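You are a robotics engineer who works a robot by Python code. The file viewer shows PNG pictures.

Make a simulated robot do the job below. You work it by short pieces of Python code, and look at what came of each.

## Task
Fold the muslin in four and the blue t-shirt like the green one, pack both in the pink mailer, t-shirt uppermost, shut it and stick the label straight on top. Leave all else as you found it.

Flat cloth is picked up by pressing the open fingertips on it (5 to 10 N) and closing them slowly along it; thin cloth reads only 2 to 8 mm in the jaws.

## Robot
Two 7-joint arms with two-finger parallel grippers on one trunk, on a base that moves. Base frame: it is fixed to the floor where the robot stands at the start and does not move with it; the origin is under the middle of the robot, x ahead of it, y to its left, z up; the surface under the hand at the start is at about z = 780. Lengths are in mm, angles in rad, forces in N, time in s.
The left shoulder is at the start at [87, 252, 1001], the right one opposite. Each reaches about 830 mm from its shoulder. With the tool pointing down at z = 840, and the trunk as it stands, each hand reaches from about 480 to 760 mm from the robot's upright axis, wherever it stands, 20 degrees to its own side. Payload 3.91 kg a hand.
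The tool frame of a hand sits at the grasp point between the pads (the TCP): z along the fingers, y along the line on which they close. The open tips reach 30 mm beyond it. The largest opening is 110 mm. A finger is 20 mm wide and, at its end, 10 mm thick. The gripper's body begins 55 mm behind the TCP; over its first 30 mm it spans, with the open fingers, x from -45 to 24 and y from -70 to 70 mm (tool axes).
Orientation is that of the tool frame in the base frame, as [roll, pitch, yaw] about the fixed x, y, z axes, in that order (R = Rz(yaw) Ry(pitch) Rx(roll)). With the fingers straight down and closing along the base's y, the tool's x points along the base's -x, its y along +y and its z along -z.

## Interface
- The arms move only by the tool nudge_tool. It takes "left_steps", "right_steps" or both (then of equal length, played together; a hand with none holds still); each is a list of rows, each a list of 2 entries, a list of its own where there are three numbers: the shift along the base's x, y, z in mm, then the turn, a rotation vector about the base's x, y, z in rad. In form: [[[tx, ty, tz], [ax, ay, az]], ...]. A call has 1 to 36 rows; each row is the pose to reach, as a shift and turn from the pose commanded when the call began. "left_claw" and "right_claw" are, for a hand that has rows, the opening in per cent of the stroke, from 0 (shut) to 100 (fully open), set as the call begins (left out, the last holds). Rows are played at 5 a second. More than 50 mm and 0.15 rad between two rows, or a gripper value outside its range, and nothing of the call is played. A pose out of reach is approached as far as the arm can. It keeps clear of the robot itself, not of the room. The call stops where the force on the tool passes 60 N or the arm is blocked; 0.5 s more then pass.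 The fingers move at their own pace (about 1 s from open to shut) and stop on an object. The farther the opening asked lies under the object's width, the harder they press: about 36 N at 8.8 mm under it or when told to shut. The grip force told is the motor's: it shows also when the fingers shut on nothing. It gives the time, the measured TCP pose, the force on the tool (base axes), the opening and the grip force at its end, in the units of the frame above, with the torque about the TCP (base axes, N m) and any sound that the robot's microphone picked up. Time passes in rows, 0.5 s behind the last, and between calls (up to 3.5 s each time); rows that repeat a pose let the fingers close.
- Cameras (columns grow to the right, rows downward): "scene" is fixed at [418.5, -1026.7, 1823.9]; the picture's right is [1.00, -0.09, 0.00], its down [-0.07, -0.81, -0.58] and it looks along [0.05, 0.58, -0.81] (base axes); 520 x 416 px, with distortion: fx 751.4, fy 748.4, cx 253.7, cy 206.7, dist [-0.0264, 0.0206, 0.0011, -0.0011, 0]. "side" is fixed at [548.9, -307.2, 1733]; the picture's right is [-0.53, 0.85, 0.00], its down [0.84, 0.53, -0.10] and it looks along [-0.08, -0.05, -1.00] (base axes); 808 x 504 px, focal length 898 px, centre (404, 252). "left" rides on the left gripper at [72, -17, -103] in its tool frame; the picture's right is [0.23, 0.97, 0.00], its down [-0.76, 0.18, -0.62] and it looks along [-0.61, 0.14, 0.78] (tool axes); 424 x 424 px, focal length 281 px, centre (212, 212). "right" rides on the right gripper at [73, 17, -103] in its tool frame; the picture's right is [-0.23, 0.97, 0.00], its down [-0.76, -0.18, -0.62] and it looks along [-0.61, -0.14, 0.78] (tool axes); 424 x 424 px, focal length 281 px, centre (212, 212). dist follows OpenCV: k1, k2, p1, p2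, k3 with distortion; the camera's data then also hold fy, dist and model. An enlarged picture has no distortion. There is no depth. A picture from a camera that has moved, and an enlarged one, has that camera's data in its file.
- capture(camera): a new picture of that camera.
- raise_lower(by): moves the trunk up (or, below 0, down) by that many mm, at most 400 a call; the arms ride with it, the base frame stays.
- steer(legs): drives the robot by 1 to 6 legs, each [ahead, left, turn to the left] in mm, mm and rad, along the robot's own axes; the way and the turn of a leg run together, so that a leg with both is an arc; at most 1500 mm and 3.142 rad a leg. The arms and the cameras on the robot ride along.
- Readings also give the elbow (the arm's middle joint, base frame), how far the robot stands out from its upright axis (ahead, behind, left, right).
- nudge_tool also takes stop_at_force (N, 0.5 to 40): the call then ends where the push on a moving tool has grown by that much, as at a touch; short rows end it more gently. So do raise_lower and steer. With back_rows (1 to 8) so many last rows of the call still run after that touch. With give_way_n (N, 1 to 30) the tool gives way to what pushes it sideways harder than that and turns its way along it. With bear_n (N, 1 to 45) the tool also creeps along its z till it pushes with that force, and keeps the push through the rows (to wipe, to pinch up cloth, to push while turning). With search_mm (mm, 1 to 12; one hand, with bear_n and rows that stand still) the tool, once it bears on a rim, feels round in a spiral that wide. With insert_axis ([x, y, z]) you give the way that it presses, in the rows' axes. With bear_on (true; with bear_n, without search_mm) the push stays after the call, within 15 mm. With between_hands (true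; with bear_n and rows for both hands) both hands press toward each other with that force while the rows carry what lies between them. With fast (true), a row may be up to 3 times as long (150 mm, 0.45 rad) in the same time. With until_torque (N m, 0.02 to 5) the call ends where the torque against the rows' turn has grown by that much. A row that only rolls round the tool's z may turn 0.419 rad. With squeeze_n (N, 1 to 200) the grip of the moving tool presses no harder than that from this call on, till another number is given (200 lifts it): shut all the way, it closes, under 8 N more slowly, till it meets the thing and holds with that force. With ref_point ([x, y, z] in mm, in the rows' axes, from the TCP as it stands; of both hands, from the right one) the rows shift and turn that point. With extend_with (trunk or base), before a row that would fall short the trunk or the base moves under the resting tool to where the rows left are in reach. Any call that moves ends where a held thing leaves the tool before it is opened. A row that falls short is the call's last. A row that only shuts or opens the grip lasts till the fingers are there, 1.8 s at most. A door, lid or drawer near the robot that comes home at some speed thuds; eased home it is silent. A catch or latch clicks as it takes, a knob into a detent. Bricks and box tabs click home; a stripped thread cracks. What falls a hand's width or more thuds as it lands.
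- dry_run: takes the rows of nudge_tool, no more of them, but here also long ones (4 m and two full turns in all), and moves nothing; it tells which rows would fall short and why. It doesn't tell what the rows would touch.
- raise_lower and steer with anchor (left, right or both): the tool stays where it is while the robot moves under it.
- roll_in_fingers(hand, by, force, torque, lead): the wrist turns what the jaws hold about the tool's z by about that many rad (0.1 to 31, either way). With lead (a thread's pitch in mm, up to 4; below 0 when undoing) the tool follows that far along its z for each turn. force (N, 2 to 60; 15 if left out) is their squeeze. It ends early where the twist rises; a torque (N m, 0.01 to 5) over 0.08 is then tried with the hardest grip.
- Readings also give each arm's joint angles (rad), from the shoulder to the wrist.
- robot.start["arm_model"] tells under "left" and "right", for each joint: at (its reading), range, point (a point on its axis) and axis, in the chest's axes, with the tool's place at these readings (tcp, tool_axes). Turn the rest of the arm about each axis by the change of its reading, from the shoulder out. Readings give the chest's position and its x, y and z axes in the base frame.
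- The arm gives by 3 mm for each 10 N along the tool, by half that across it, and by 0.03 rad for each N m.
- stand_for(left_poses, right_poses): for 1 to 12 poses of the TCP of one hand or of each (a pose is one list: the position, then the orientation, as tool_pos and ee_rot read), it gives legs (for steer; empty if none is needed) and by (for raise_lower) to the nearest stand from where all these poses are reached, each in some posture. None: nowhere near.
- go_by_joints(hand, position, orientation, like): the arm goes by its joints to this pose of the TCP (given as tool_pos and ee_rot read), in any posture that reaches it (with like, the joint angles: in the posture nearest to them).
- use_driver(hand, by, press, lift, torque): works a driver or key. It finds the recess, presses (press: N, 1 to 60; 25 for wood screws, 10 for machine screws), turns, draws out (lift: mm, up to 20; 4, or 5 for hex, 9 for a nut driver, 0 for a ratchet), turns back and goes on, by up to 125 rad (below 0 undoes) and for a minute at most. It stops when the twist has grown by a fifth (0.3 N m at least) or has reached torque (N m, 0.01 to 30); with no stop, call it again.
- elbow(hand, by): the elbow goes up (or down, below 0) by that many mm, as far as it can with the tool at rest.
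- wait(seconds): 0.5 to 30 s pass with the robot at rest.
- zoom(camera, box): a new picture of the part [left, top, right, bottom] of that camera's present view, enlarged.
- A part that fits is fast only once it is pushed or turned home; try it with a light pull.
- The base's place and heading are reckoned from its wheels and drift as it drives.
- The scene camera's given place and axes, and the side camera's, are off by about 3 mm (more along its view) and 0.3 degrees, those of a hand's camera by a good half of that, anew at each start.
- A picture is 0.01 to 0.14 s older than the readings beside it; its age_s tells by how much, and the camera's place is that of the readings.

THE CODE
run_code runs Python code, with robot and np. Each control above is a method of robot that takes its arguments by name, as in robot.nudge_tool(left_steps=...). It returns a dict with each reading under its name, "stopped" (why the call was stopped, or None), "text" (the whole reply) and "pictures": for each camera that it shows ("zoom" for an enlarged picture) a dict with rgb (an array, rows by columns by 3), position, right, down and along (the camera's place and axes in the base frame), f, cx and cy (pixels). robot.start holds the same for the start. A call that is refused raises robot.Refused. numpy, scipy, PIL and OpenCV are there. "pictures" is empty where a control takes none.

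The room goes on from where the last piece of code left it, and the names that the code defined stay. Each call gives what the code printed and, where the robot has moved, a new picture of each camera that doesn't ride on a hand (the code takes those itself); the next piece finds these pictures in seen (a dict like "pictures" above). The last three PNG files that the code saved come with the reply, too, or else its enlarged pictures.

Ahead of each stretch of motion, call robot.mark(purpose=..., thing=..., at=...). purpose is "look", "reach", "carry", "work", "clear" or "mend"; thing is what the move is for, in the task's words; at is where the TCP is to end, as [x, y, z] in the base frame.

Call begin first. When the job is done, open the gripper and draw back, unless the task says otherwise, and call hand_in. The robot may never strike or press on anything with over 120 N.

Request:
begin()

```text
The code runs in /workdir/runs/start0.
time_s: 0.0
left_tool_pos: [431.0, -54.0, 975.2]
left_ee_rot: [-3.136, -0.003, -3.135]
left_ft_force: [0.0, 0.0, 0.0]
left_ft_torque: [0.0, 0.0, 0.0]
left_finger_gap: 110.1
left_grip_force: 0.0
left_joint angles: [2.534, 0.084, -1.456, 1.604, -1.22, 1.691, -1.571]
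left_elbow: [401.0, 249.9, 1115.9]
right_tool_pos: [324.0, -376.4, 1024.3]
right_ee_rot: [3.14, 0.004, 3.142]
right_ft_force: [0.0, 0.0, 0.0]
right_ft_torque: [0.0, 0.0, 0.0]
right_finger_gap: 110.1
right_grip_force: 0.0
right_joint angles: [0.801, 1.909, 0.408, 2.211, -0.934, 1.801, -2.382]
right_elbow: [92.8, -561.8, 1125.8]
trunk travel left (down, up): [-260.0, 254.0]
robot x, y, heading: [-1.8, 1.8, 0.003]
stands out: [490.0, 320.0, 320.0, 640.0]
chest position: [71.1, -0.0, 1012.7]
chest axes: [[0.8124, 0.0, -0.5831], [0.0, 1.0, 0.0], [0.5831, 0.0, 0.8124]]
at 0 s; pictures: scene, side
```

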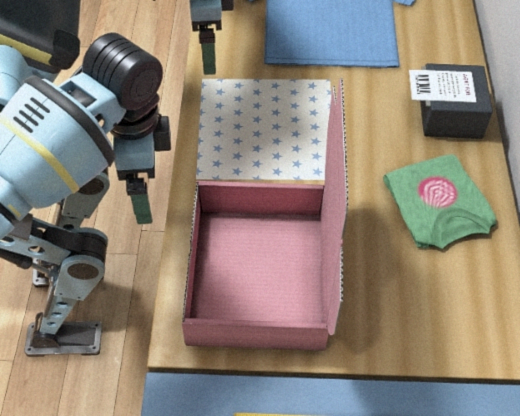

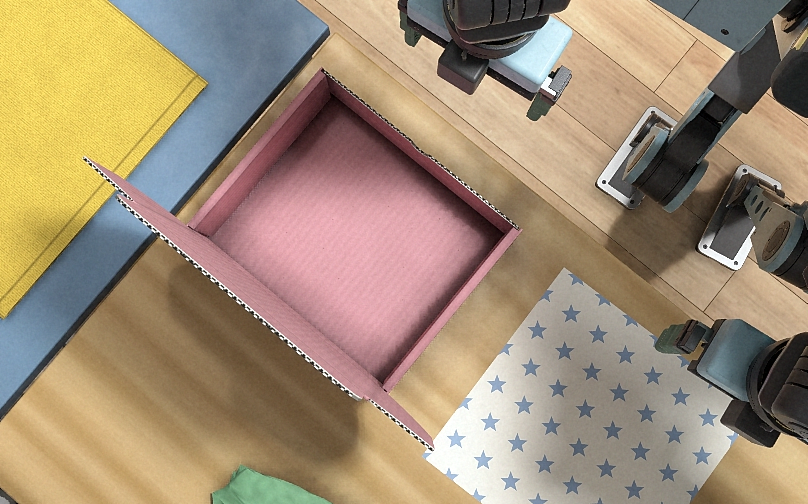

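```python
import numpy as np, cv2
from PIL import Image
print(robot.start.keys())
for k,v in robot.start.items():
    if k not in('pictures',): print(k, v if k!='text' else '')
for c in ['left','right']:
    r=robot.capture(camera=c)
    p=r['pictures'][c]
    print(c,{k:v for k,v in p.items() if k!='rgb'})
    Image.fromarray(p['rgb']).resize((848,848),Image.LANCZOS).save(c+'.png')
for c in ['scene','side']:
    print(c,{k:v for k,v in robot.start['pictures'][c].items() if k!='rgb'})
```

```text
dict_keys(['stopped', 'text', 'time_s', 'left_tool_pos', 'left_ee_rot', 'left_ft_force', 'left_ft_torque', 'left_finger_gap', 'left_grip_force', 'left_joint angles', 'left_elbow', 'right_tool_pos', 'right_ee_rot', 'right_ft_force', 'right_ft_torque', 'right_finger_gap', 'right_grip_force', 'right_joint angles', 'right_elbow', 'trunk travel left (down, up)', 'robot x, y, heading', 'stands out', 'chest position', 'chest axes', 'pictures', 'arm_model'])
stopped None
text 
time_s 0.0
left_tool_pos [431.0, -54.0, 975.2]
left_ee_rot [-3.136, -0.003, -3.135]
left_ft_force [0.0, 0.0, 0.0]
left_ft_torque [0.0, 0.0, 0.0]
left_finger_gap 110.1
left_grip_force 0.0
left_joint angles [2.534, 0.084, -1.456, 1.604, -1.22, 1.691, -1.571]
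left_elbow [401.0, 249.9, 1115.9]
right_tool_pos [324.0, -376.4, 1024.3]
right_ee_rot [3.14, 0.004, 3.142]
right_ft_force [0.0, 0.0, 0.0]
right_ft_torque [0.0, 0.0, 0.0]
right_finger_gap 110.1
right_grip_force 0.0
right_joint angles [0.801, 1.909, 0.408, 2.211, -0.934, 1.801, -2.382]
right_elbow [92.8, -561.8, 1125.8]
trunk travel left (down, up) [-260.0, 254.0]
robot x, y, heading [-1.8, 1.8, 0.003]
stands out [490.0, 320.0, 320.0, 640.0]
chest position [71.1, -0.0, 1012.7]
chest axes [[0.8124, 0.0, -0.5831], [0.0, 1.0, 0.0], [0.5831, 0.0, 0.8124]]
arm_model {'left': {'at': [2.53492, 0.08378, -1.45491, 1.60448, -1.21946, 1.69192, -1.57149], 'range': [[-1.15192, 2.96706], [-0.40143, 2.56563], [-2.56563, 2.56563], [0.03491, 2.51327], [-2.86234, 2.86234], [-2.00713, 2.00713], [-3.00197, 3.00197]], 'point': [[20.0, 182.0, 0.0], [20.0, 252.0, 0.0], [76.7, 260.4, 81.7], [207.6, 250.2, 276.5], [218.1, 154.1, 311.6], [204.1, -53.1, 333.9], [236.0, -53.4, 289.1]], 'axis': [[0.0, -1.0, 0.0], [-0.8216, 0.0, 0.5701], [-0.5681, -0.0837, -0.8187], [0.8216, -0.1152, -0.5583], [0.0667, 0.9921, -0.1065], [0.8143, 0.0075, 0.5804], [-0.5804, 0.0047, 0.8143]], 'slides': [False, False, False, False, False, False, False], 'tcp': [314.4, -54.0, 179.2], 'tool_axes': [[-0.8143, -0.0068, -0.5804], [-0.0028, 1.0, -0.0078], [0.5804, -0.0047, -0.8143]]}, 'right': {'at': [0.80128, 1.90887, 0.40841, 2.21133, -0.93462, 1.80066, -2.38255], 'range': [[-1.15192, 2.96706], [-0.40143, 2.56563], [-2.56563, 2.56563], [0.03491, 2.51327], [-2.86234, 2.86234], [-2.00713, 2.00713], [-3.00197, 3.00197]], 'point': [[20.0, -182.0, 0.0], [20.0, -252.0, 0.0], [-3.8, -346.2, 23.0], [-48.2, -562.0, 104.4], [-4.2, -516.5, 185.4], [87.5, -376.7, 310.6], [119.7, -376.6, 266.1]], 'axis': [[0.0, -1.0, 0.0], [-0.6958, 0.0, -0.7182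], [-0.2382, -0.9434, 0.2308], [-0.8982, 0.3044, 0.3172], [0.4386, 0.6694, 0.5996], [-0.5576, 0.726, -0.4025], [0.5862, 0.0011, -0.8102]], 'slides': [False, False, False, False, False, False, False], 'tcp': [198.8, -376.5, 156.7], 'tool_axes': [[-0.8102, 0.0007, -0.5862], [-0.0001, 1.0, 0.0013], [0.5862, 0.0011, -0.8102]]}}
left {'position': array([ 358.6,  -70.9, 1078.3]), 'right': array([-0.2343,  0.9722, -0.0035]), 'down': array([0.7626, 0.186 , 0.6195]), 'along': array([ 0.6029,  0.1426, -0.785 ]), 'f': 280.9, 'cx': 212.0, 'cy': 212.0, 'age_s': 0.037}
right {'position': array([ 251.7, -358.1, 1127.7]), 'right': array([0.2272, 0.9739, 0.0021]), 'down': array([ 0.7596, -0.1786,  0.6254]), 'along': array([ 0.6095, -0.1405, -0.7803]), 'f': 280.9, 'cx': 212.0, 'cy': 212.0, 'age_s': 0.013}
scene {'position': array([  418.5, -1026.7,  1823.9]), 'right': array([ 0.9958, -0.091 ,  0.    ]), 'down': array([-0.074 , -0.8089, -0.5833]), 'along': array([ 0.0531,  0.5808, -0.8123]), 'f': 751.4, 'cx': 253.7, 'cy': 206.7, 'fy': 748.4, 'dist': array([-0.0264,  0.0206,  0.0011, -0.0011,  0.    ]), 'model': 'radial', 'age_s': 0.052}
side {'position': array([ 548.9, -307.2, 1733. ]), 'right': array([-0.5333,  0.8459,  0.    ]), 'down': array([ 0.8418,  0.5306, -0.0992]), 'along': array([-0.084 , -0.0529, -0.9951]), 'f': 897.6, 'cx': 404.0, 'cy': 252.0, 'age_s': 0.044}
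at 0 s; pictures: left.png, right.png
```

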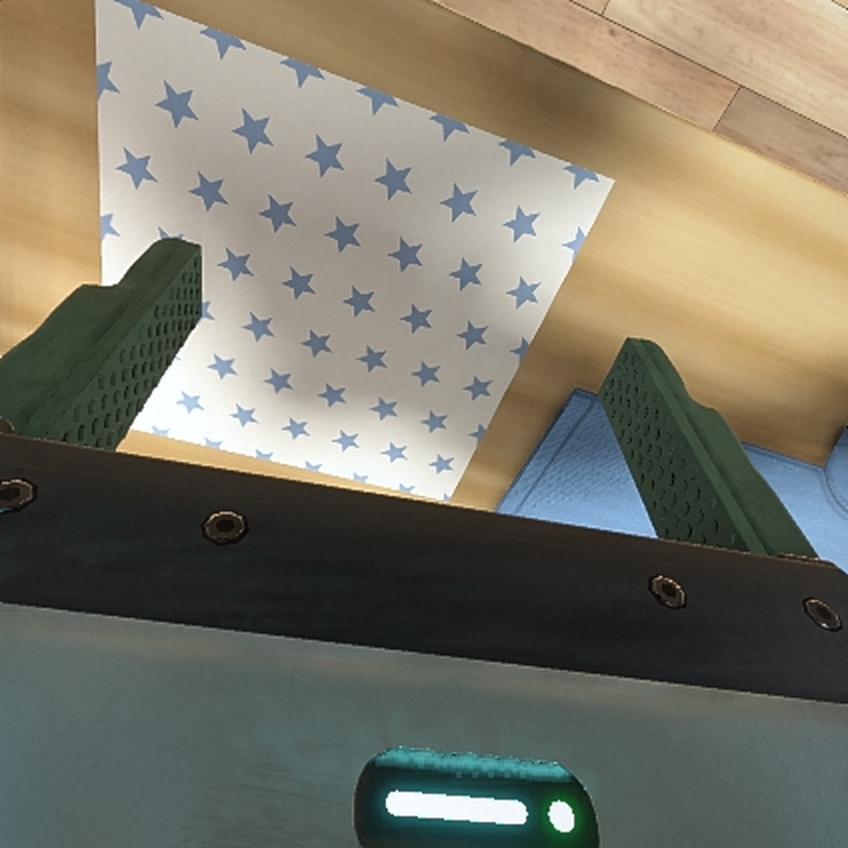

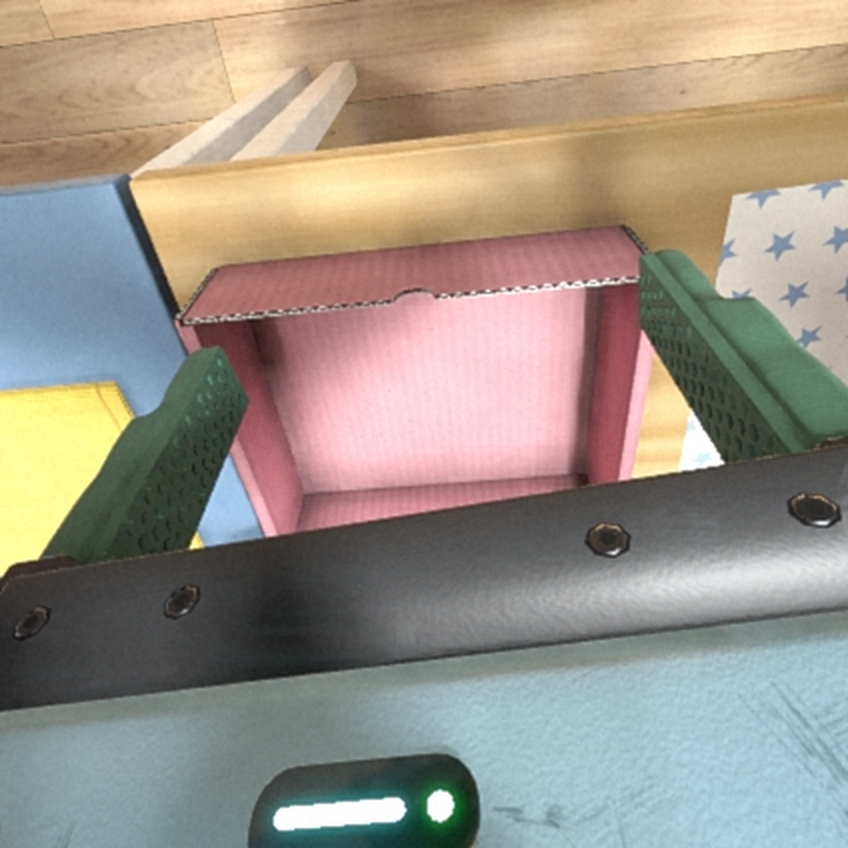

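```python
def zoom(cam,box,name=None):
    r=robot.zoom(camera=cam,box=box)
    p=r['pictures']['zoom']
    if name: Image.fromarray(p['rgb']).save(name+'.png')
    return p
z1=zoom('scene',[370,140,510,260],'z1')
z2=zoom('scene',[390,45,510,150],'z2')
z3=zoom('scene',[190,0,440,120],'z3')
for z in (z1,z2,z3): print(z['rgb'].shape,{k:v for k,v in z.items() if k!='rgb'})
```

```text
(417, 520, 3) {'position': array([  418.5, -1026.7,  1823.9]), 'right': array([ 0.9958, -0.091 ,  0.    ]), 'down': array([-0.074 , -0.8089, -0.5833]), 'along': array([ 0.0531,  0.5808, -0.8123]), 'f': 2592.8, 'cx': -385.0, 'cy': 232.2, 'age_s': 0.052}
(417, 520, 3) {'position': array([  418.5, -1026.7,  1823.9]), 'right': array([ 0.9958, -0.091 ,  0.    ]), 'down': array([-0.074 , -0.8089, -0.5833]), 'along': array([ 0.0531,  0.5808, -0.8123]), 'f': 2949.7, 'cx': -514.1, 'cy': 641.1, 'age_s': 0.052}
(417, 520, 3) {'position': array([  418.5, -1026.7,  1823.9]), 'right': array([ 0.9958, -0.091 ,  0.    ]), 'down': array([-0.074 , -0.8089, -0.5833]), 'along': array([ 0.0531,  0.5808, -0.8123]), 'f': 1556.3, 'cx': 132.1, 'cy': 450.2, 'age_s': 0.052}
at 0 s; pictures: z1.png, z2.png, z3.png
```

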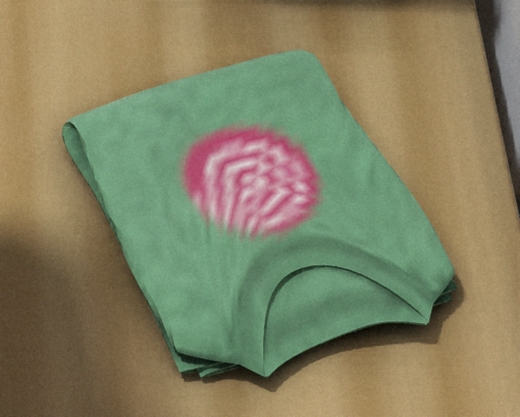

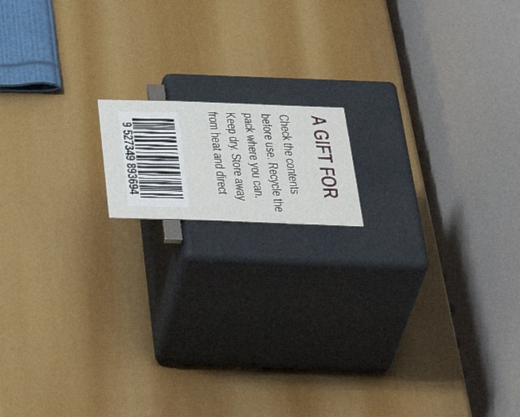

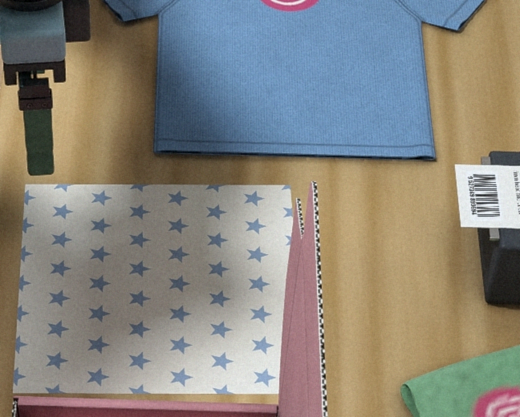

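```python
def proj(p,P):
    P=np.atleast_2d(np.array(P,float)); d=P-p['position']
    x=d@p['right']/(d@p['along']); y=d@p['down']/(d@p['along'])
    if 'dist' in p and p.get('dist') is not None:
        k1,k2,p1,p2,k3=p['dist']; r2=x*x+y*y; rad=1+k1*r2+k2*r2*r2+k3*r2**3
        x,y=x*rad+2*p1*x*y+p2*(r2+2*x*x), y*rad+p1*(r2+2*y*y)+2*p2*x*y
    return np.stack([p['cx']+p['f']*x,p['cy']+p.get('fy',p['f'])*y],1)
def ray(p,u,v):
    x=(u-p['cx'])/p['f']; y=(v-p['cy'])/p.get('fy',p['f'])
    if 'dist' in p and p.get('dist') is not None:
        K=np.array([[p['f'],0,p['cx']],[0,p.get('fy',p['f']),p['cy']],[0,0,1]])
        x,y=cv2.undistortPoints(np.array([[[u,v]]],float),K,np.array(p['dist']))[0,0]
    d=p['along']+x*p['right']+y*p['down']; return d/np.linalg.norm(d)
def onz(p,u,v,z=780):
    d=ray(p,u,v); return p['position']+d*(z-p['position'][2])/d[2]
def tri(obs):
    A=np.zeros((3,3));b=np.zeros(3)
    for p,u,v in obs:
        d=ray(p,u,v);M=np.eye(3)-np.outer(d,d);A+=M;b+=M@p['position']
    X=np.linalg.solve(A,b)
    return X,[float(np.linalg.norm(np.cross(X-p['position'],ray(p,u,v)))) for p,u,v in obs]
def topmap(p,x0,x1,y0,y1,z=780,s=1.0,grid=50,name=None):
    # picture: up = +x, left = +y
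    H=int((x1-x0)*s);W=int((y1-y0)*s)
    xs=x1-(np.arange(H)+.5)/s; ys=y1-(np.arange(W)+.5)/s
    X,Y=np.meshgrid(xs,ys,indexing='ij')
    P=np.stack([X.ravel(),Y.ravel(),np.full(X.size,z)],1)
    uv=proj(p,P).astype(np.float32)
    uv[((P-p['position'])@p['along'])<1]=-100
    im=cv2.remap(np.ascontiguousarray(p['rgb']),uv[:,0].reshape(H,W)-.5,uv[:,1].reshape(H,W)-.5,cv2.INTER_CUBIC)
    if grid:
        ov=im.copy()
        for x in range(int(np.ceil(x0/grid)*grid),int(x1)+1,grid):
            r=int((x1-x)*s);cv2.line(ov,(0,r),(W,r),(255,255,0),1)
        for y in range(int(np.ceil(y0/grid)*grid),int(y1)+1,grid):
            c=int((y1-y)*s);cv2.line(ov,(c,0),(c,H),(255,255,0),1)
        im=cv2.addWeighted(ov,.3,im,.7,0)
        for x in range(int(np.ceil(x0/grid)*grid),int(x1)+1,grid):
            cv2.putText(im,str(x),(2,int((x1-x)*s)-2),0,.4,(255,0,0),1)
        for y in range(int(np.ceil(y0/grid)*grid),int(y1)+1,grid):
            cv2.putText(im,str(y),(int((y1-y)*s)+2,12),0,.4,(255,0,0),1)
    if name: Image.fromarray(im).save(name+'.png')
    return im
S0=robot.start['pictures']
L0=robot.capture(camera='left')['pictures']['left']; R0=robot.capture(camera='right')['pictures']['right']
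topmap(S0['scene'],250,1100,-650,450,name='a');topmap(S0['side'],250,1100,-650,450,name='b');topmap(L0,250,1100,-400,700,name='c');
```

```text
at 0 s; pictures: a.png, b.png, c.png
```

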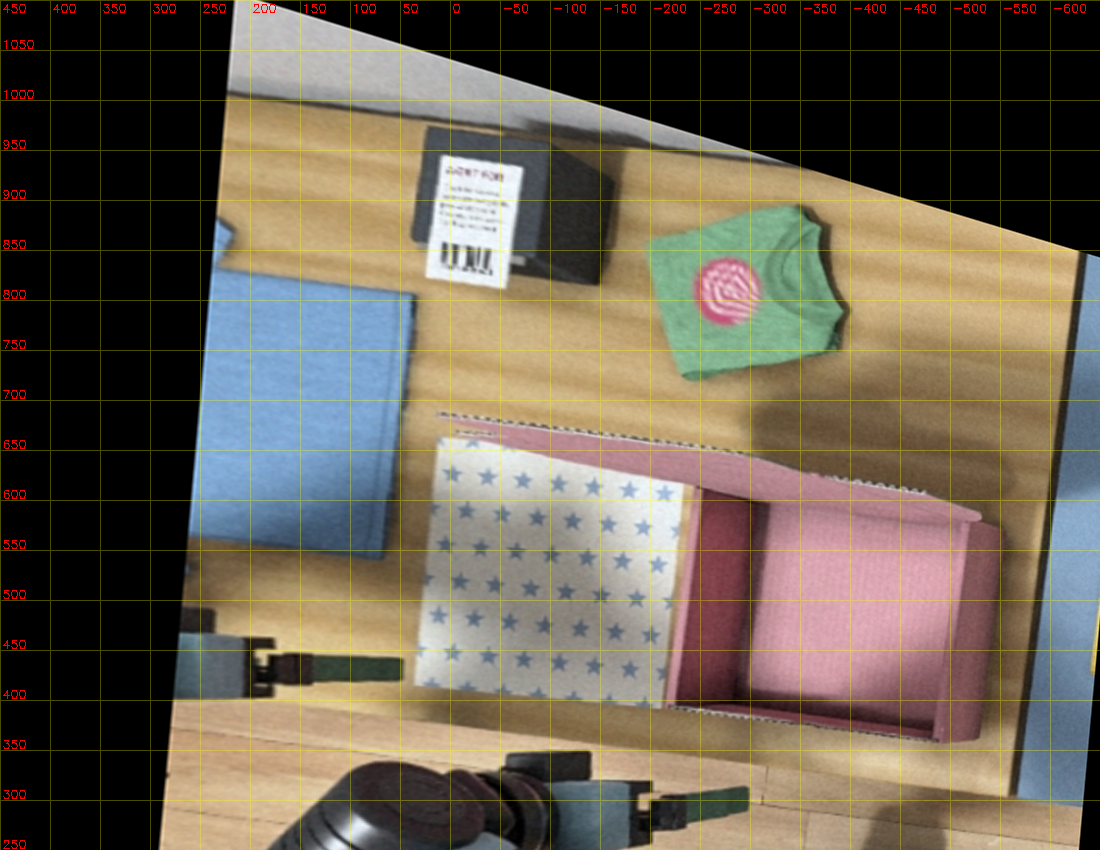

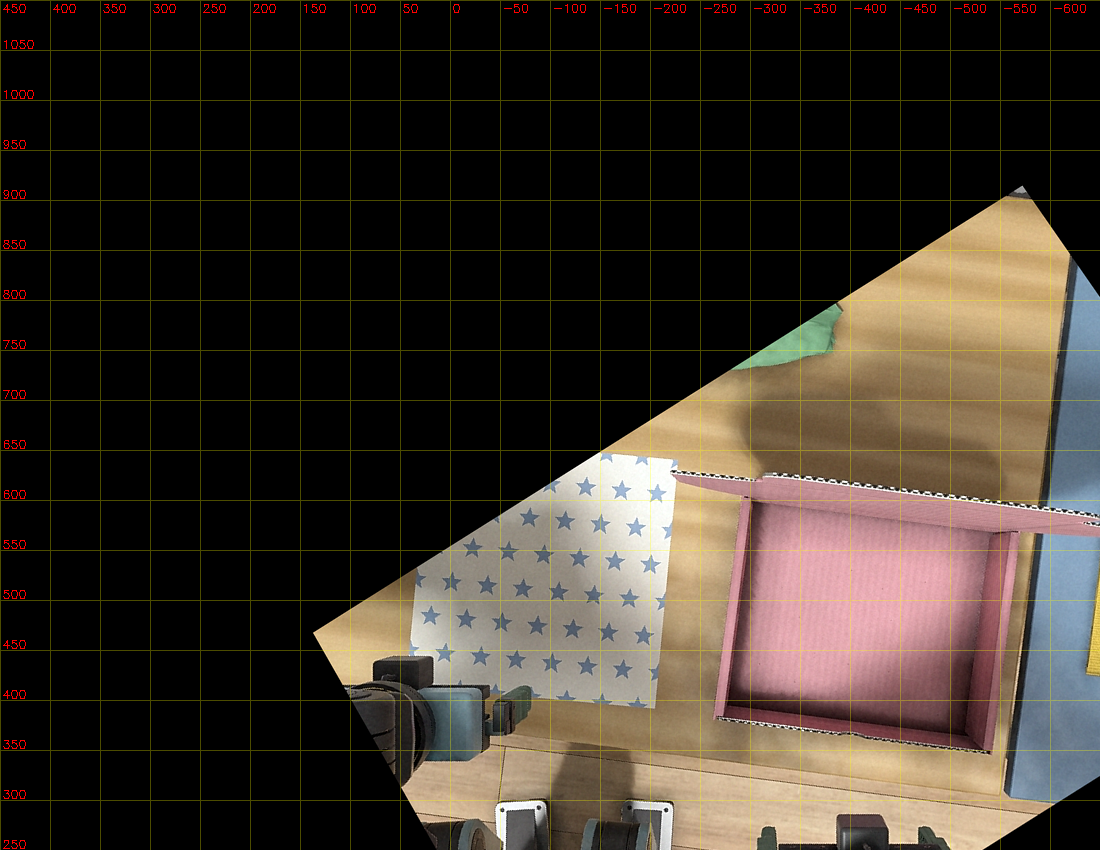

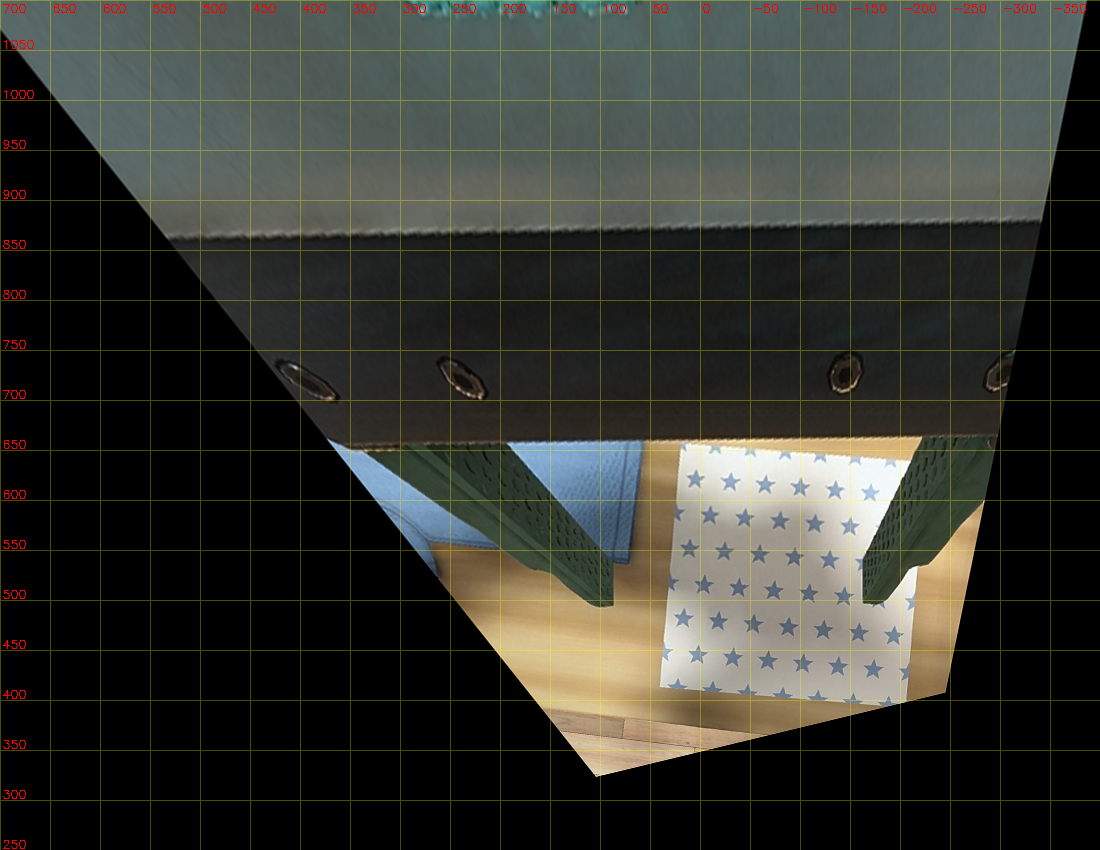

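```python
z1=zoom('side',[60,40,540,470],'z1')
z2=zoom('scene',[150,70,380,360],'z2')
z3=zoom('side',[60,130,260,290],'z3')
```

```text
at 0 s; pictures: z1.png, z2.png, z3.png
```

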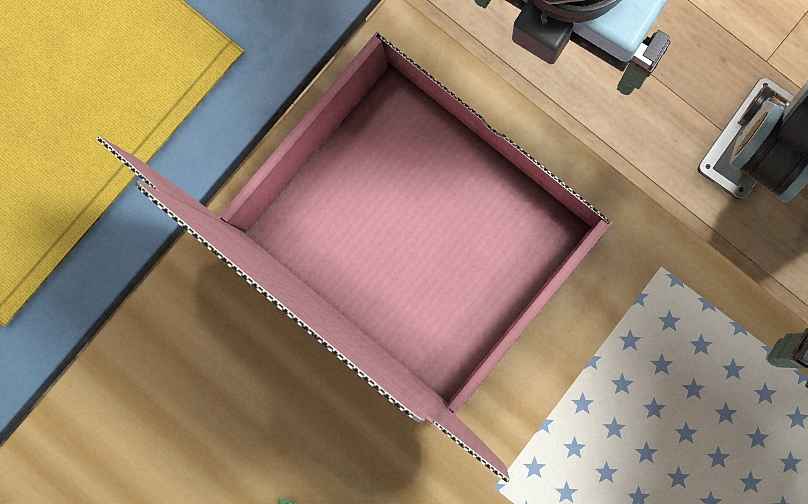

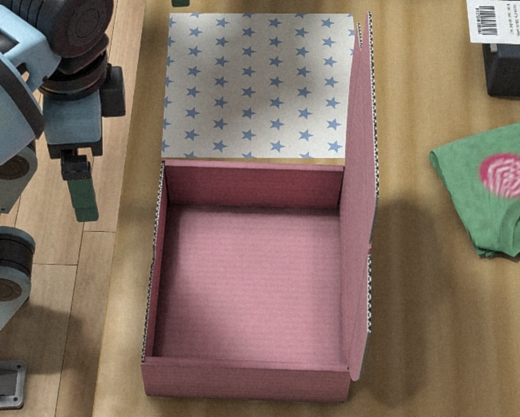

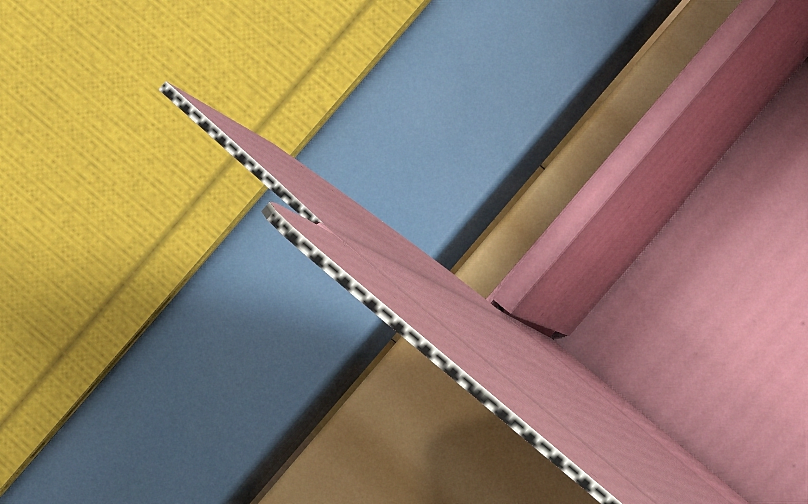

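```python
z4=zoom('side',[310,350,470,470],'z1')
z5=zoom('scene',[290,70,380,200],'z2')
z6=zoom('scene',[290,210,380,355],'z3')
```

```text
at 0 s; pictures: z1.png, z2.png, z3.png
```

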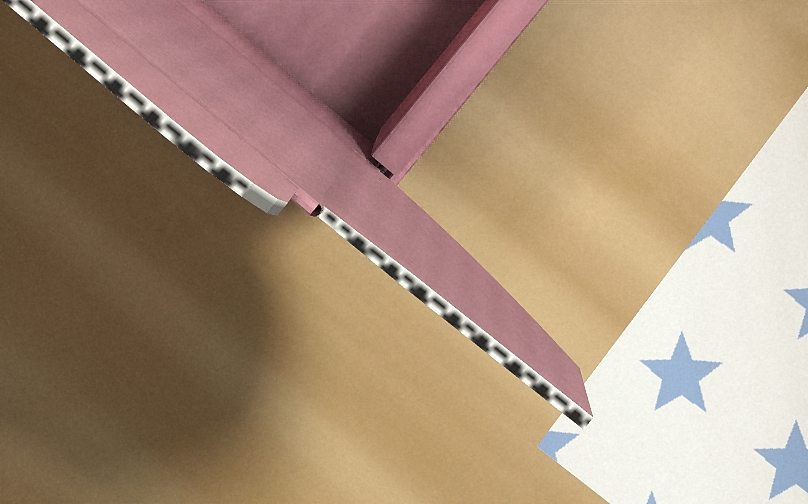

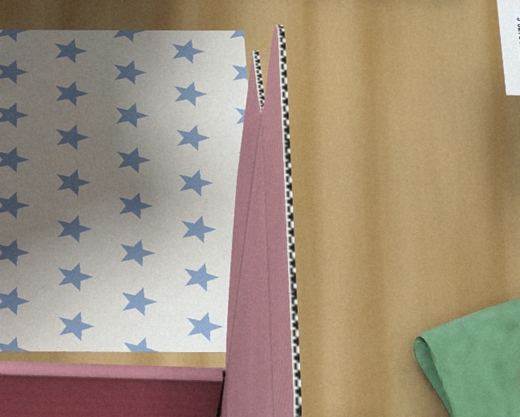

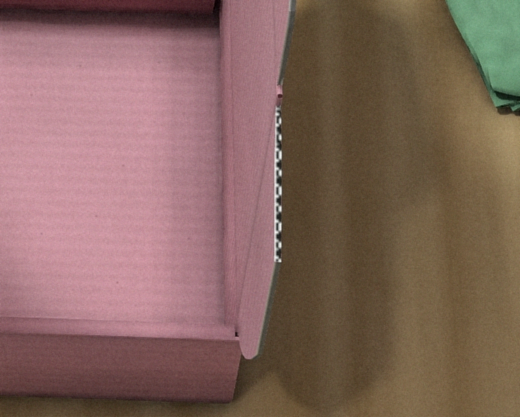

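```python
np.set_printoptions(precision=1,suppress=True)
print('+y flap top outer',tri([(z4,590,421),(z5,257,50)]))
print('+y flap top inner',tri([(z4,320,208),(z5,262,110)]))
print('+y tuck corner',tri([(z4,250,192),(z5,281,25)]))
print('-y flap top outer',tri([(z3,163,87),(z6,278,262)]))
print('-y flap top inner',tri([(z3,320,221),(z6,278,108)]))
print('+y wall rear top outer',tri([(z4,398,183),(z5,226,368)]))
print('-y wall rear top outer',tri([(z3,490,300),(z6,238,340)]))
za=zoom('side',[290,50,390,130],'z1'); zb=zoom('side',[460,190,540,270],'z2'); zc=zoom('scene',[170,165,250,355],'z3')
```

```text
+y flap top outer (array([ 608.9, -242.6, 1022.9]), [1.4150268862564717, 1.4150268862562132])
+y flap top inner (array([ 599.8, -305.8, 1049.7]), [0.5770802313612036, 0.577080231360979])
+y tuck corner (array([ 599.8, -317. , 1112.6]), [1.248940286115453, 1.2489402861154835])
-y flap top outer (array([ 562.5, -603.5, 1023. ]), [0.7028348794810712, 0.7028348794810902])
-y flap top inner (array([ 569.6, -542.3, 1046.7]), [1.1582220436825543, 1.1582220436827046])
+y wall rear top outer (array([ 600.9, -293.1,  845.5]), [1.1183413210680844, 1.11834132106787])
-y wall rear top outer (array([ 567.4, -551.5,  845.4]), [0.9133816974040073, 0.9133816974041399])
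at 0 s; pictures: z1.png, z2.png, z3.png
```

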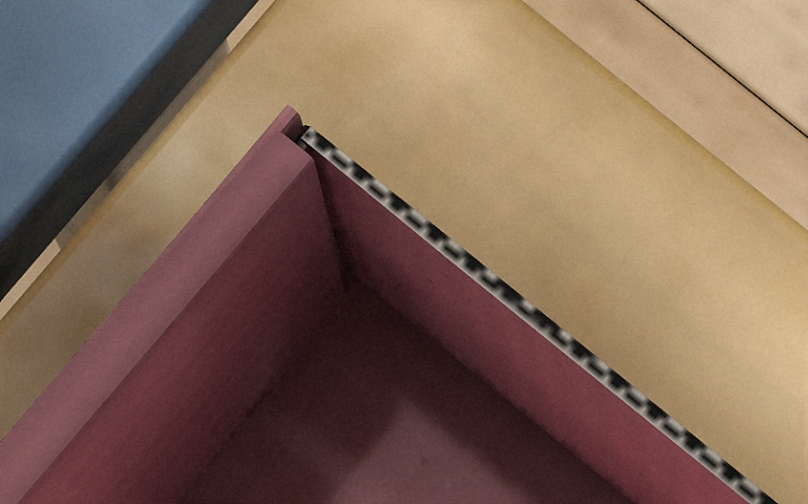

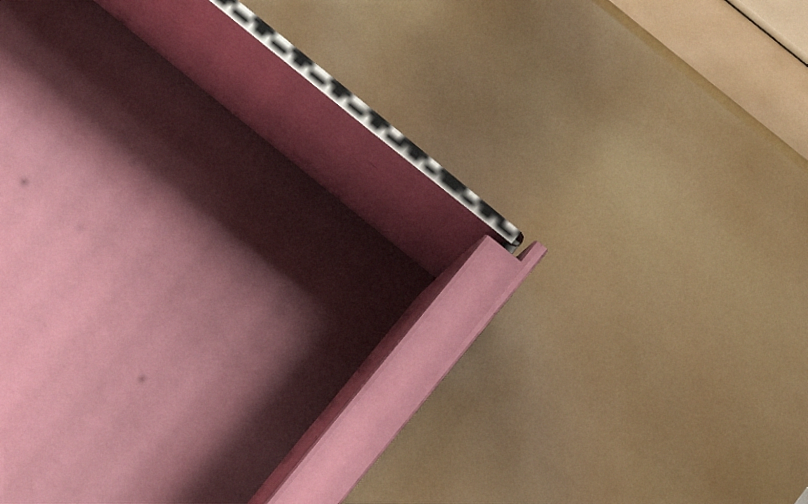

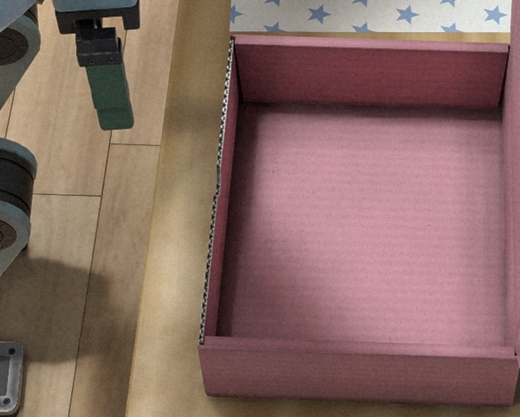

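```python
print('front -y top outer',tri([(za,288,106),(zc,199,345)]))
print('front +y top outer',tri([(zb,545,249),(zc,232,35)]))
print('front -y bottom outer', onz(zc,205,395,780))
print('inner floor +y front', tri([(zb,436,277),(zc,240,102)]))
for nm,(u,v) in dict(a=(567,268),b=(426,457)).items(): print(nm,onz(S0['side'],u,v))
print(tri([(S0['side'],567,268),(L0,96/2*0+48.5,-1)]))
print(tri([(S0['scene'],201,80),(L0,307.5,90.5)]))
print(tri([(S0['scene'],331,80.5),(L0,226,250)]))
zl=zoom('scene',[400,55,500,145],'z1')
zg=zoom('scene',[385,200,450,255],'z2')
zg2=zoom('side',[200,455,340,504],'z3')
```

```text
front -y top outer (array([ 360.4, -524.8,  849.7]), [0.6693234291899588, 0.6693234291899255])
front +y top outer (array([ 393.5, -266.9,  846.5]), [1.304165249368569, 1.3041652493686098])
front -y bottom outer [ 359.7 -527.8  780. ]
inner floor +y front (array([ 394.7, -276.9,  773.2]), [1.4192904163888864, 1.4192904163888884])
a [ 390.4 -201.9  780. ]
b [ 638.  -223.8  780. ]
(array([ 393.9, -202. ,  789.7]), [2.1131196006405792, 2.1131196006404993])
(array([413.6,  43. , 771. ]), [1.4369673613118472, 1.4369673613118075])
(array([668.8,  25.4, 764.2]), [0.69655477214442, 0.6965547721441517])
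at 0 s; pictures: z1.png, z2.png, z3.png
```

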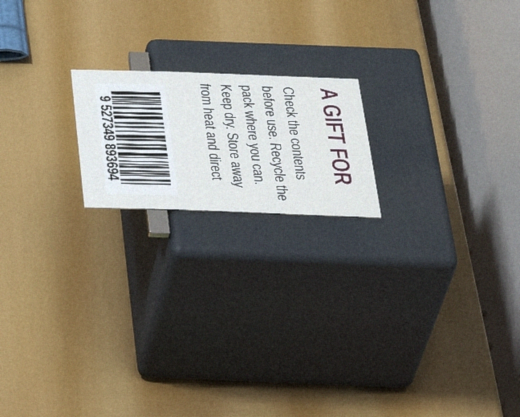

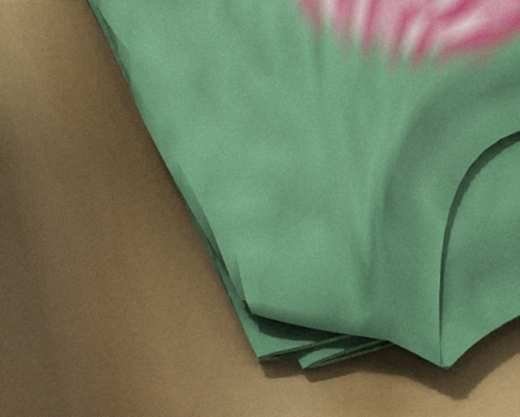

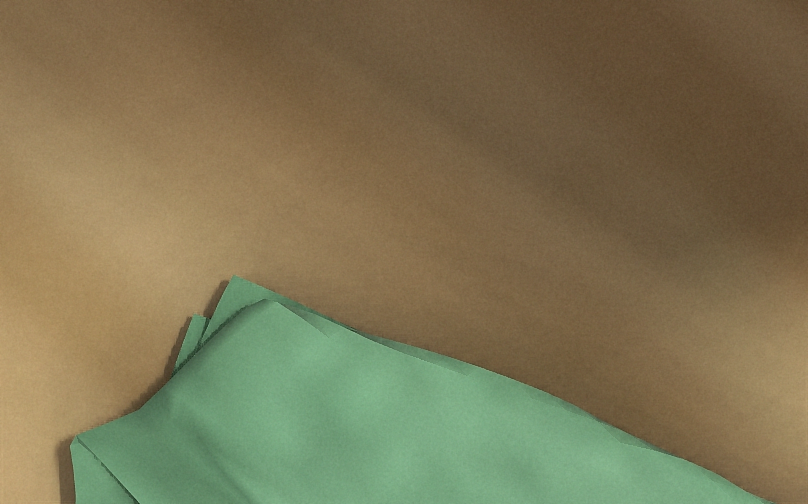

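```python
h1=zoom('scene',[60,20,220,240],'z1')
h2=zoom('side',[380,0,620,150],'z2')
h3=zoom('side',[630,290,808,460],'z3')
```

```text
at 0 s; pictures: z1.png, z2.png, z3.png
```

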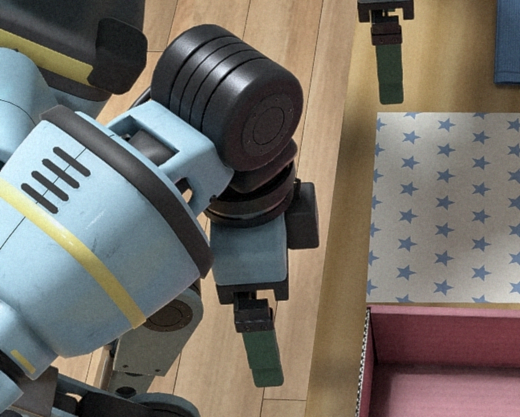

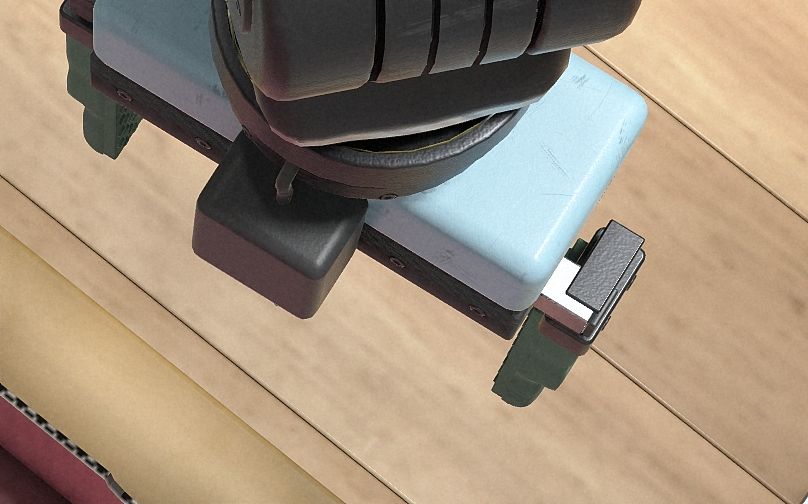

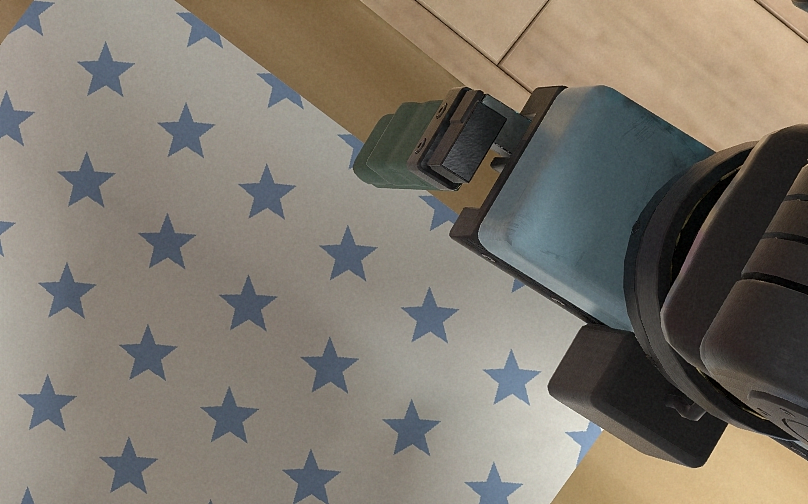

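```python
from scipy.spatial.transform import Rotation as Rot, Slerp
from scipy.interpolate import PchipInterpolator
def Rz(a): return Rot.from_rotvec([0,0,a])
RD=Rot.from_matrix(np.array([[-1,0,0],[0,1,0],[0,0,-1.]]))
def ori(psi,lean=None):
    # fingers down, turned by psi; lean = horizontal vector (rad) toward which the wrist leans
    R=Rz(psi)*RD
    if lean is not None:
        l=np.array([lean[0],lean[1],0.]); R=Rot.from_rotvec(np.cross([0,0,1],l))*R
    return R
def zax(R): return R.as_matrix()[:,2]
def tcp_of(tip,R): return np.array(tip,float)-30*zax(R)
last=dict(robot.start)
cmd={}
def meas(h,r=None):
    r=r or last
    return np.array(r[h+'_tool_pos'],float),Rot.from_euler('xyz',r[h+'_ee_rot'])
def sync(*hs):
    for h in hs or ('left','right'): cmd[h]=meas(h)
sync()
def tip(h):
    p,R=meas(h); return p+30*zax(R)
def show(r,hs=('left','right')):
    print('t',r.get('time_s'),'stopped:',r.get('stopped'))
    for h in hs:
        p,R=meas(h,r)
        print(' ',h,'tcp',p,'tip',p+30*zax(R),'F',np.array(r[h+'_ft_force']),'gap',r[h+'_finger_gap'],'grip',r[h+'_grip_force'],'elbow',r[h+'_elbow'],'q',np.round(r[h+'_joint angles'],2).tolist())
    extra=[l for l in r['text'].split('\n') if not any(l.startswith(k) for k in ('left_','right_','time_s','trunk','chest','stands','robot x'))]
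    if extra: print('  ',' | '.join(extra))
def path(start,wps,step=40,astep=0.13,n=None,ease=True):
    # start=(p,R); wps=[(p,R),...] -> dense function of u in 0..1
    ps=np.array([start[0]]+[w[0] for w in wps],float); Rs=[start[1]]+[w[1] for w in wps]
    d=[max(np.linalg.norm(ps[i+1]-ps[i])/step,(Rs[i+1]*Rs[i].inv()).magnitude()/astep,1e-3) for i in range(len(wps))]
    t=np.r_[0,np.cumsum(d)]
    return ps,Rs,np.array(d)
def build(plans,step=40,astep=0.12,n=None,ease=0.5,hold=0):
    # plans: {hand:[(p,R),...]} with equal counts -> absolute rows
    info={h:path(cmd[h],w,step,astep) for h,w in plans.items()}
    same=len({len(w) for w in plans.values()})==1
    ds={h:(np.max([i[2] for i in info.values()],0) if same else info[h][2]) for h in plans}
    N=n or int(np.ceil(max(d.sum() for d in ds.values())))
    while True:
        out={};ok=True
        u=np.arange(1,N+1)/N; u=u-ease*np.sin(2*np.pi*u)/(2*np.pi)
        for h in plans:
            ps,Rs,_=info[h]; t=np.r_[0,np.cumsum(ds[h])]; t=t/t[-1]
            uu=np.clip(u,0,1)
            P=PchipInterpolator(t,ps)(uu); RR=Slerp(t,Rot.concatenate(Rs))(uu)
            rows=[(P[i],RR[i]) for i in range(N)]
            prev=cmd[h]
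            for w in rows:
                if np.linalg.norm(w[0]-prev[0])>49 or (w[1]*prev[1].inv()).magnitude()>0.148: ok=False
                prev=w
            out[h]=rows+[rows[-1]]*hold
        if ok: return out
        N+=1
def rel(h,rows):
    p0,R0=cmd[h]
    return [[[float(x) for x in (p-p0)],[float(x) for x in (R*R0.inv()).as_rotvec()]] for p,R in rows]
def dry(rows):
    r=robot.dry_run(**{h+'_steps':rel(h,w) for h,w in rows.items()}); print(r['text']); return r
def play(rows,quiet=False,resync=False,**kw):
    global last
    r=robot.nudge_tool(**{h+'_steps':rel(h,w) for h,w in rows.items()},**kw)
    last=r
    for h,w in rows.items():
        cmd[h]=w[-1]
        if r['stopped'] or resync or np.linalg.norm(meas(h)[0]-w[-1][0])>6: cmd[h]=meas(h)
    if not quiet: show(r,list(rows))
    return r
def cap(c,name=None,scale=2):
    p=robot.capture(camera=c)['pictures'][c]
    if name:
        im=Image.fromarray(p['rgb']); im.resize((int(im.width*scale),int(im.height*scale)),Image.LANCZOS).save(name+'.png')
    return p
def pose6(p,R): return [float(x) for x in p]+[float(x) for x in R.as_euler('xyz')]
# muslin frame
mA=np.array([413,42,0.]);mB=np.array([391,-202,0.]);mC=np.array([638,-224,0.]);mD=np.array([659,21,0.])
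ma=-0.088
e1=np.array([np.cos(ma),np.sin(ma),0]);e2=np.array([-np.sin(ma),np.cos(ma),0]);ez=np.array([0,0,1.])
RL=ori(ma+np.pi/2,e2*0.25);RR_=ori(ma-np.pi/2,e2*0.3)
pL=tcp_of(mD-21*e1-25*e2+780*ez,RL);pR=tcp_of(mC-21*e1+25*e2+780*ez,RR_)
r=dry({'left':[(pL+50*ez,RL),(pL,RL),(pL-175*e1,RL)],'right':[(pR+50*ez,RR_),(pR,RR_),(pR-175*e1,RR_)]})
print({k:v for k,v in r.items() if k not in('text',)})
```

```text
right hand would fall short: row 1, 2, 3 (row 1: joint 2 at its end (1 is at the shoulder); short by 61.0 mm and 0.262 rad; the last pose is in reach with the trunk moved by 100.0 mm; with extend_with the robot looks for a place from which the rows are in reach)
{'stopped': None, 'right hand would fall short': 'row 1, 2, 3 (row 1: joint 2 at its end (1 is at the shoulder); short by 61.0 mm and 0.262 rad; the last pose is in reach with the trunk moved by 100.0 mm; with extend_with the robot looks for a place from which the rows are in reach)', 'pictures': {}}
at 0 s; pictures: scene, side
```

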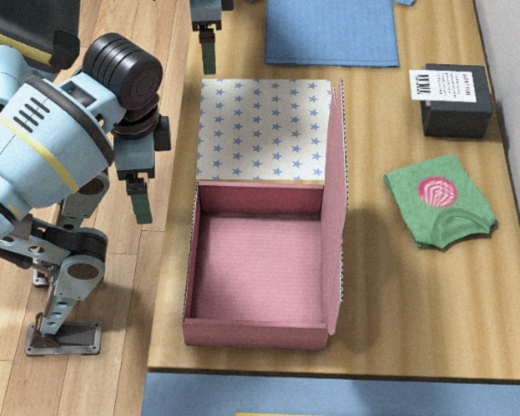

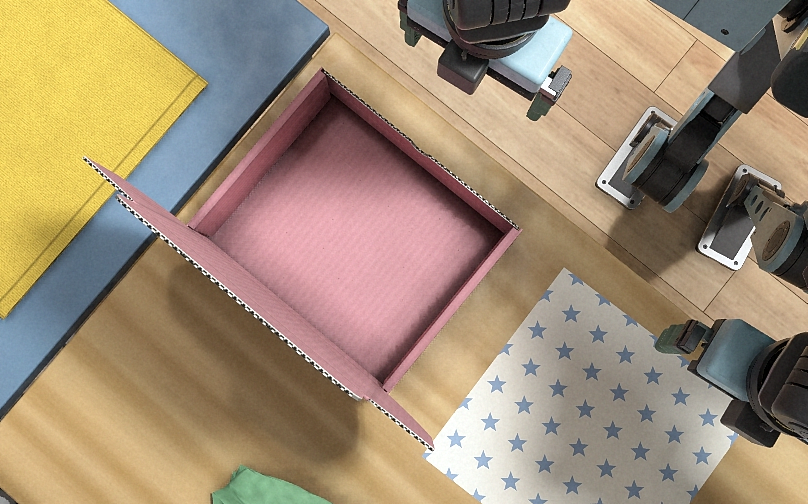

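```python
from scipy.optimize import least_squares
AM=robot.start['arm_model']
def chest(r=None):
    r=r or last
    return np.array(r['chest position'],float),np.array(r['chest axes'],float).T
def fk(h,q,ch=None):
    m=AM[h];c,C=ch or chest()
    Rm=np.eye(3);t=np.zeros(3);pts=[]
    for i in range(7):
        a=np.array(m['axis'][i]);a=a/np.linalg.norm(a);p=np.array(m['point'][i])
        pts.append(c+C@(Rm@p+t))
        Ri=cv2.Rodrigues(a*(q[i]-m['at'][i]))[0]
        t=Rm@(p-Ri@p)+t;Rm=Rm@Ri
    return c+C@(Rm@np.array(m['tcp'])+t),C@Rm@np.array(m['tool_axes']).T,np.array(pts)
for h in ('left','right'):
    p,Rm,pts=fk(h,last[h+'_joint angles']);print(p,Rm.round(2),pts,last[h+'_elbow'])
LO=np.array(AM['left']['range'])[:,0];HI=np.array(AM['left']['range'])[:,1]
def ik(h,p,R,q0,ch=None,w=3.):
    Rt=R.as_matrix();q0=np.clip(q0,LO+1e-3,HI-1e-3)
    def f(q):
        pp,Rm,_=fk(h,q,ch)
        return np.r_[pp-p,300*cv2.Rodrigues(Rm@Rt.T)[0].ravel(),w*(q-q0)]
    s=least_squares(f,q0,bounds=(LO,HI),max_nfev=40)
    return s.x,np.linalg.norm(s.fun[:6]),fk(h,s.x,ch)[2]
def chest_at(x,y,th,dz=0):
    c,C=chest(robot.start);M=Rz(th).as_matrix()
    return M@c+np.array([x,y,dz]),M@C
rng=np.random.default_rng(0)
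def allik(h,p,R,ch=None,n=25):
    out=[]
    for i in range(n):
        q,e,pts=ik(h,p,R,LO+(HI-LO)*rng.random(7),ch,w=.5)
        if e<2: out.append((q,pts))
    out.sort(key=lambda o:o[1][3][2])
    for q,pts in out: print(np.round(q,2).tolist(),'elbow',pts[3],'margin',round(min((q-LO).min(),(HI-q).min()),2))
allik('right',pR,RR_)
print();allik('right',pR,RR_,chest_at(0,100,-.15))
```

```text
[431.4 -54.  974.4] [[-1. -0. -0.]
 [-0.  1. -0.]
 [ 0. -0. -1.]] [[  87.3  182.  1001. ]
 [  87.3  252.  1001. ]
 [ 181.1  260.4 1034.3]
 [ 401.1  250.3 1116. ]
 [ 430.2  154.2 1138.2]
 [ 432.1  -53.  1164.4]
 [ 431.9  -53.3 1109.4]] [401.0, 249.9, 1115.9]
[ 323.9 -376.5 1024. ] [[-1.  0.  0.]
 [ 0.  1.  0.]
 [-0.  0. -1.]] [[  87.3 -182.  1001. ]
 [  87.3 -252.  1001. ]
 [  81.4 -346.2 1033.6]
 [  92.9 -562.  1125.6]
 [ 175.9 -516.5 1165.8]
 [ 323.5 -376.8 1213.9]
 [ 323.6 -376.7 1159. ]] [92.8, -561.8, 1125.8]
[1.96, 0.35, -1.21, 1.27, -2.06, 2.01, -0.7] elbow [ 403.2 -340.8  937.8] margin 0.0
[1.98, 0.36, -1.23, 1.27, -2.04, 1.99, -0.69] elbow [ 403.6 -342.   941.5] margin 0.01
[2.04, 0.37, -1.34, 1.27, 1.2, -1.94, 2.48] elbow [ 405.  -346.6  958.2] margin 0.07
[2.18, 0.39, -1.58, 1.27, -1.75, 1.8, -0.62] elbow [ 406.6 -350.6  996.5] margin 0.21
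[2.4, 0.35, -1.96, 1.27, 1.68, -1.57, 2.53] elbow [ 405.3 -339.3 1055.3] margin 0.43
[2.52, 0.28, -2.19, 1.27, 1.87, -1.43, 2.5] elbow [ 402.1 -321.7 1089. ] margin 0.38
[2.63, 0.18, -2.43, 1.27, -1.05, 1.29, -0.71] elbow [ 396.3 -293.  1121.5] margin 0.13

[1.66, -0.39, 0.28, 1.1, -0.83, -2.01, 1.3] elbow [345.6 -87.5 867.1] margin 0.0
[1.66, -0.4, 0.3, 1.1, 2.29, 2.0, -1.85] elbow [345.4 -83.9 868.8] margin 0.0
[1.66, -0.4, 0.3, 1.1, 2.29, 2.0, -1.85] elbow [345.4 -83.9 868.8] margin 0.0
[1.9, 0.25, -1.02, 1.1, 0.83, -2.01, 2.12] elbow [ 355.9 -267.5  922.3] margin 0.0
[1.9, 0.25, -1.02, 1.1, 0.83, -2.01, 2.12] elbow [ 355.9 -267.5  922.3] margin 0.0
[1.9, 0.25, -1.03, 1.1, -2.31, 2.01, -1.02] elbow [ 355.9 -267.7  922.5] margin 0.0
[2.03, 0.31, -1.29, 1.1, 1.08, -1.89, 2.21] elbow [ 357.3 -282.3  956.3] margin 0.12
[2.12, 0.32, -1.46, 1.1, 1.23, -1.81, 2.25] elbow [ 358.  -286.9  979.4] margin 0.2
[2.14, 0.32, -1.5, 1.1, 1.27, -1.79, 2.25] elbow [ 358.1 -287.4  984.6] margin 0.22
[2.22, 0.32, -1.66, 1.1, -1.74, 1.71, -0.87] elbow [ 358.5 -287.4 1006.7] margin 0.3
[2.28, 0.31, -1.78, 1.1, -1.64, 1.64, -0.86] elbow [ 358.7 -284.9 1023.9] margin 0.37
[2.34, 0.3, -1.9, 1.1, 1.6, -1.58, 2.28] elbow [ 358.8 -280.6 1039.5] margin 0.43
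[2.45, 0.25, -2.13, 1.1, -1.34, 1.45, -0.88] elbow [ 358.6 -266.7 1069.6] margin 0.43
at 0 s; pictures: none, as the robot has not moved
```

```python
robot.mark(purpose='reach',thing='muslin',at=[float(x) for x in pR])
last=robot.steer(legs=[[0,105,-0.15]]);sync();show(last);print(last['robot x, y, heading'],last['chest position'],last['chest axes'])
Lp=cap('left');Rp=cap('right')
topmap(Lp,300,750,-300,400,s=1.4,name='a');topmap(Rp,300,750,-600,100,s=1.4,name='b');
```

```text
t 1.9 stopped: None
  left tcp [425.4 -14.4 975.1] tip [425.3 -14.5 945.1] F [0.1 0.1 0. ] gap 110.1 grip 0.0 elbow [439.8, 291.0, 1116.0] q [2.53, 0.08, -1.46, 1.6, -1.22, 1.69, -1.57]
  right tcp [ 272.3 -317.6 1024.8] tip [ 272.4 -317.6  994.8] F [0.1 0.1 0.1] gap 110.1 grip 0.1 elbow [15.8, -468.2, 1126.0] q [0.8, 1.91, 0.41, 2.21, -0.93, 1.8, -2.38]
[2.3, 102.8, -0.148] [77.2, 91.8, 1013.0] [[0.8036, -0.1193, -0.5831], [0.1466, 0.9892, -0.0003], [0.5768, -0.0852, 0.8124]]
at 2 s; pictures: scene, side, a.png, b.png
```

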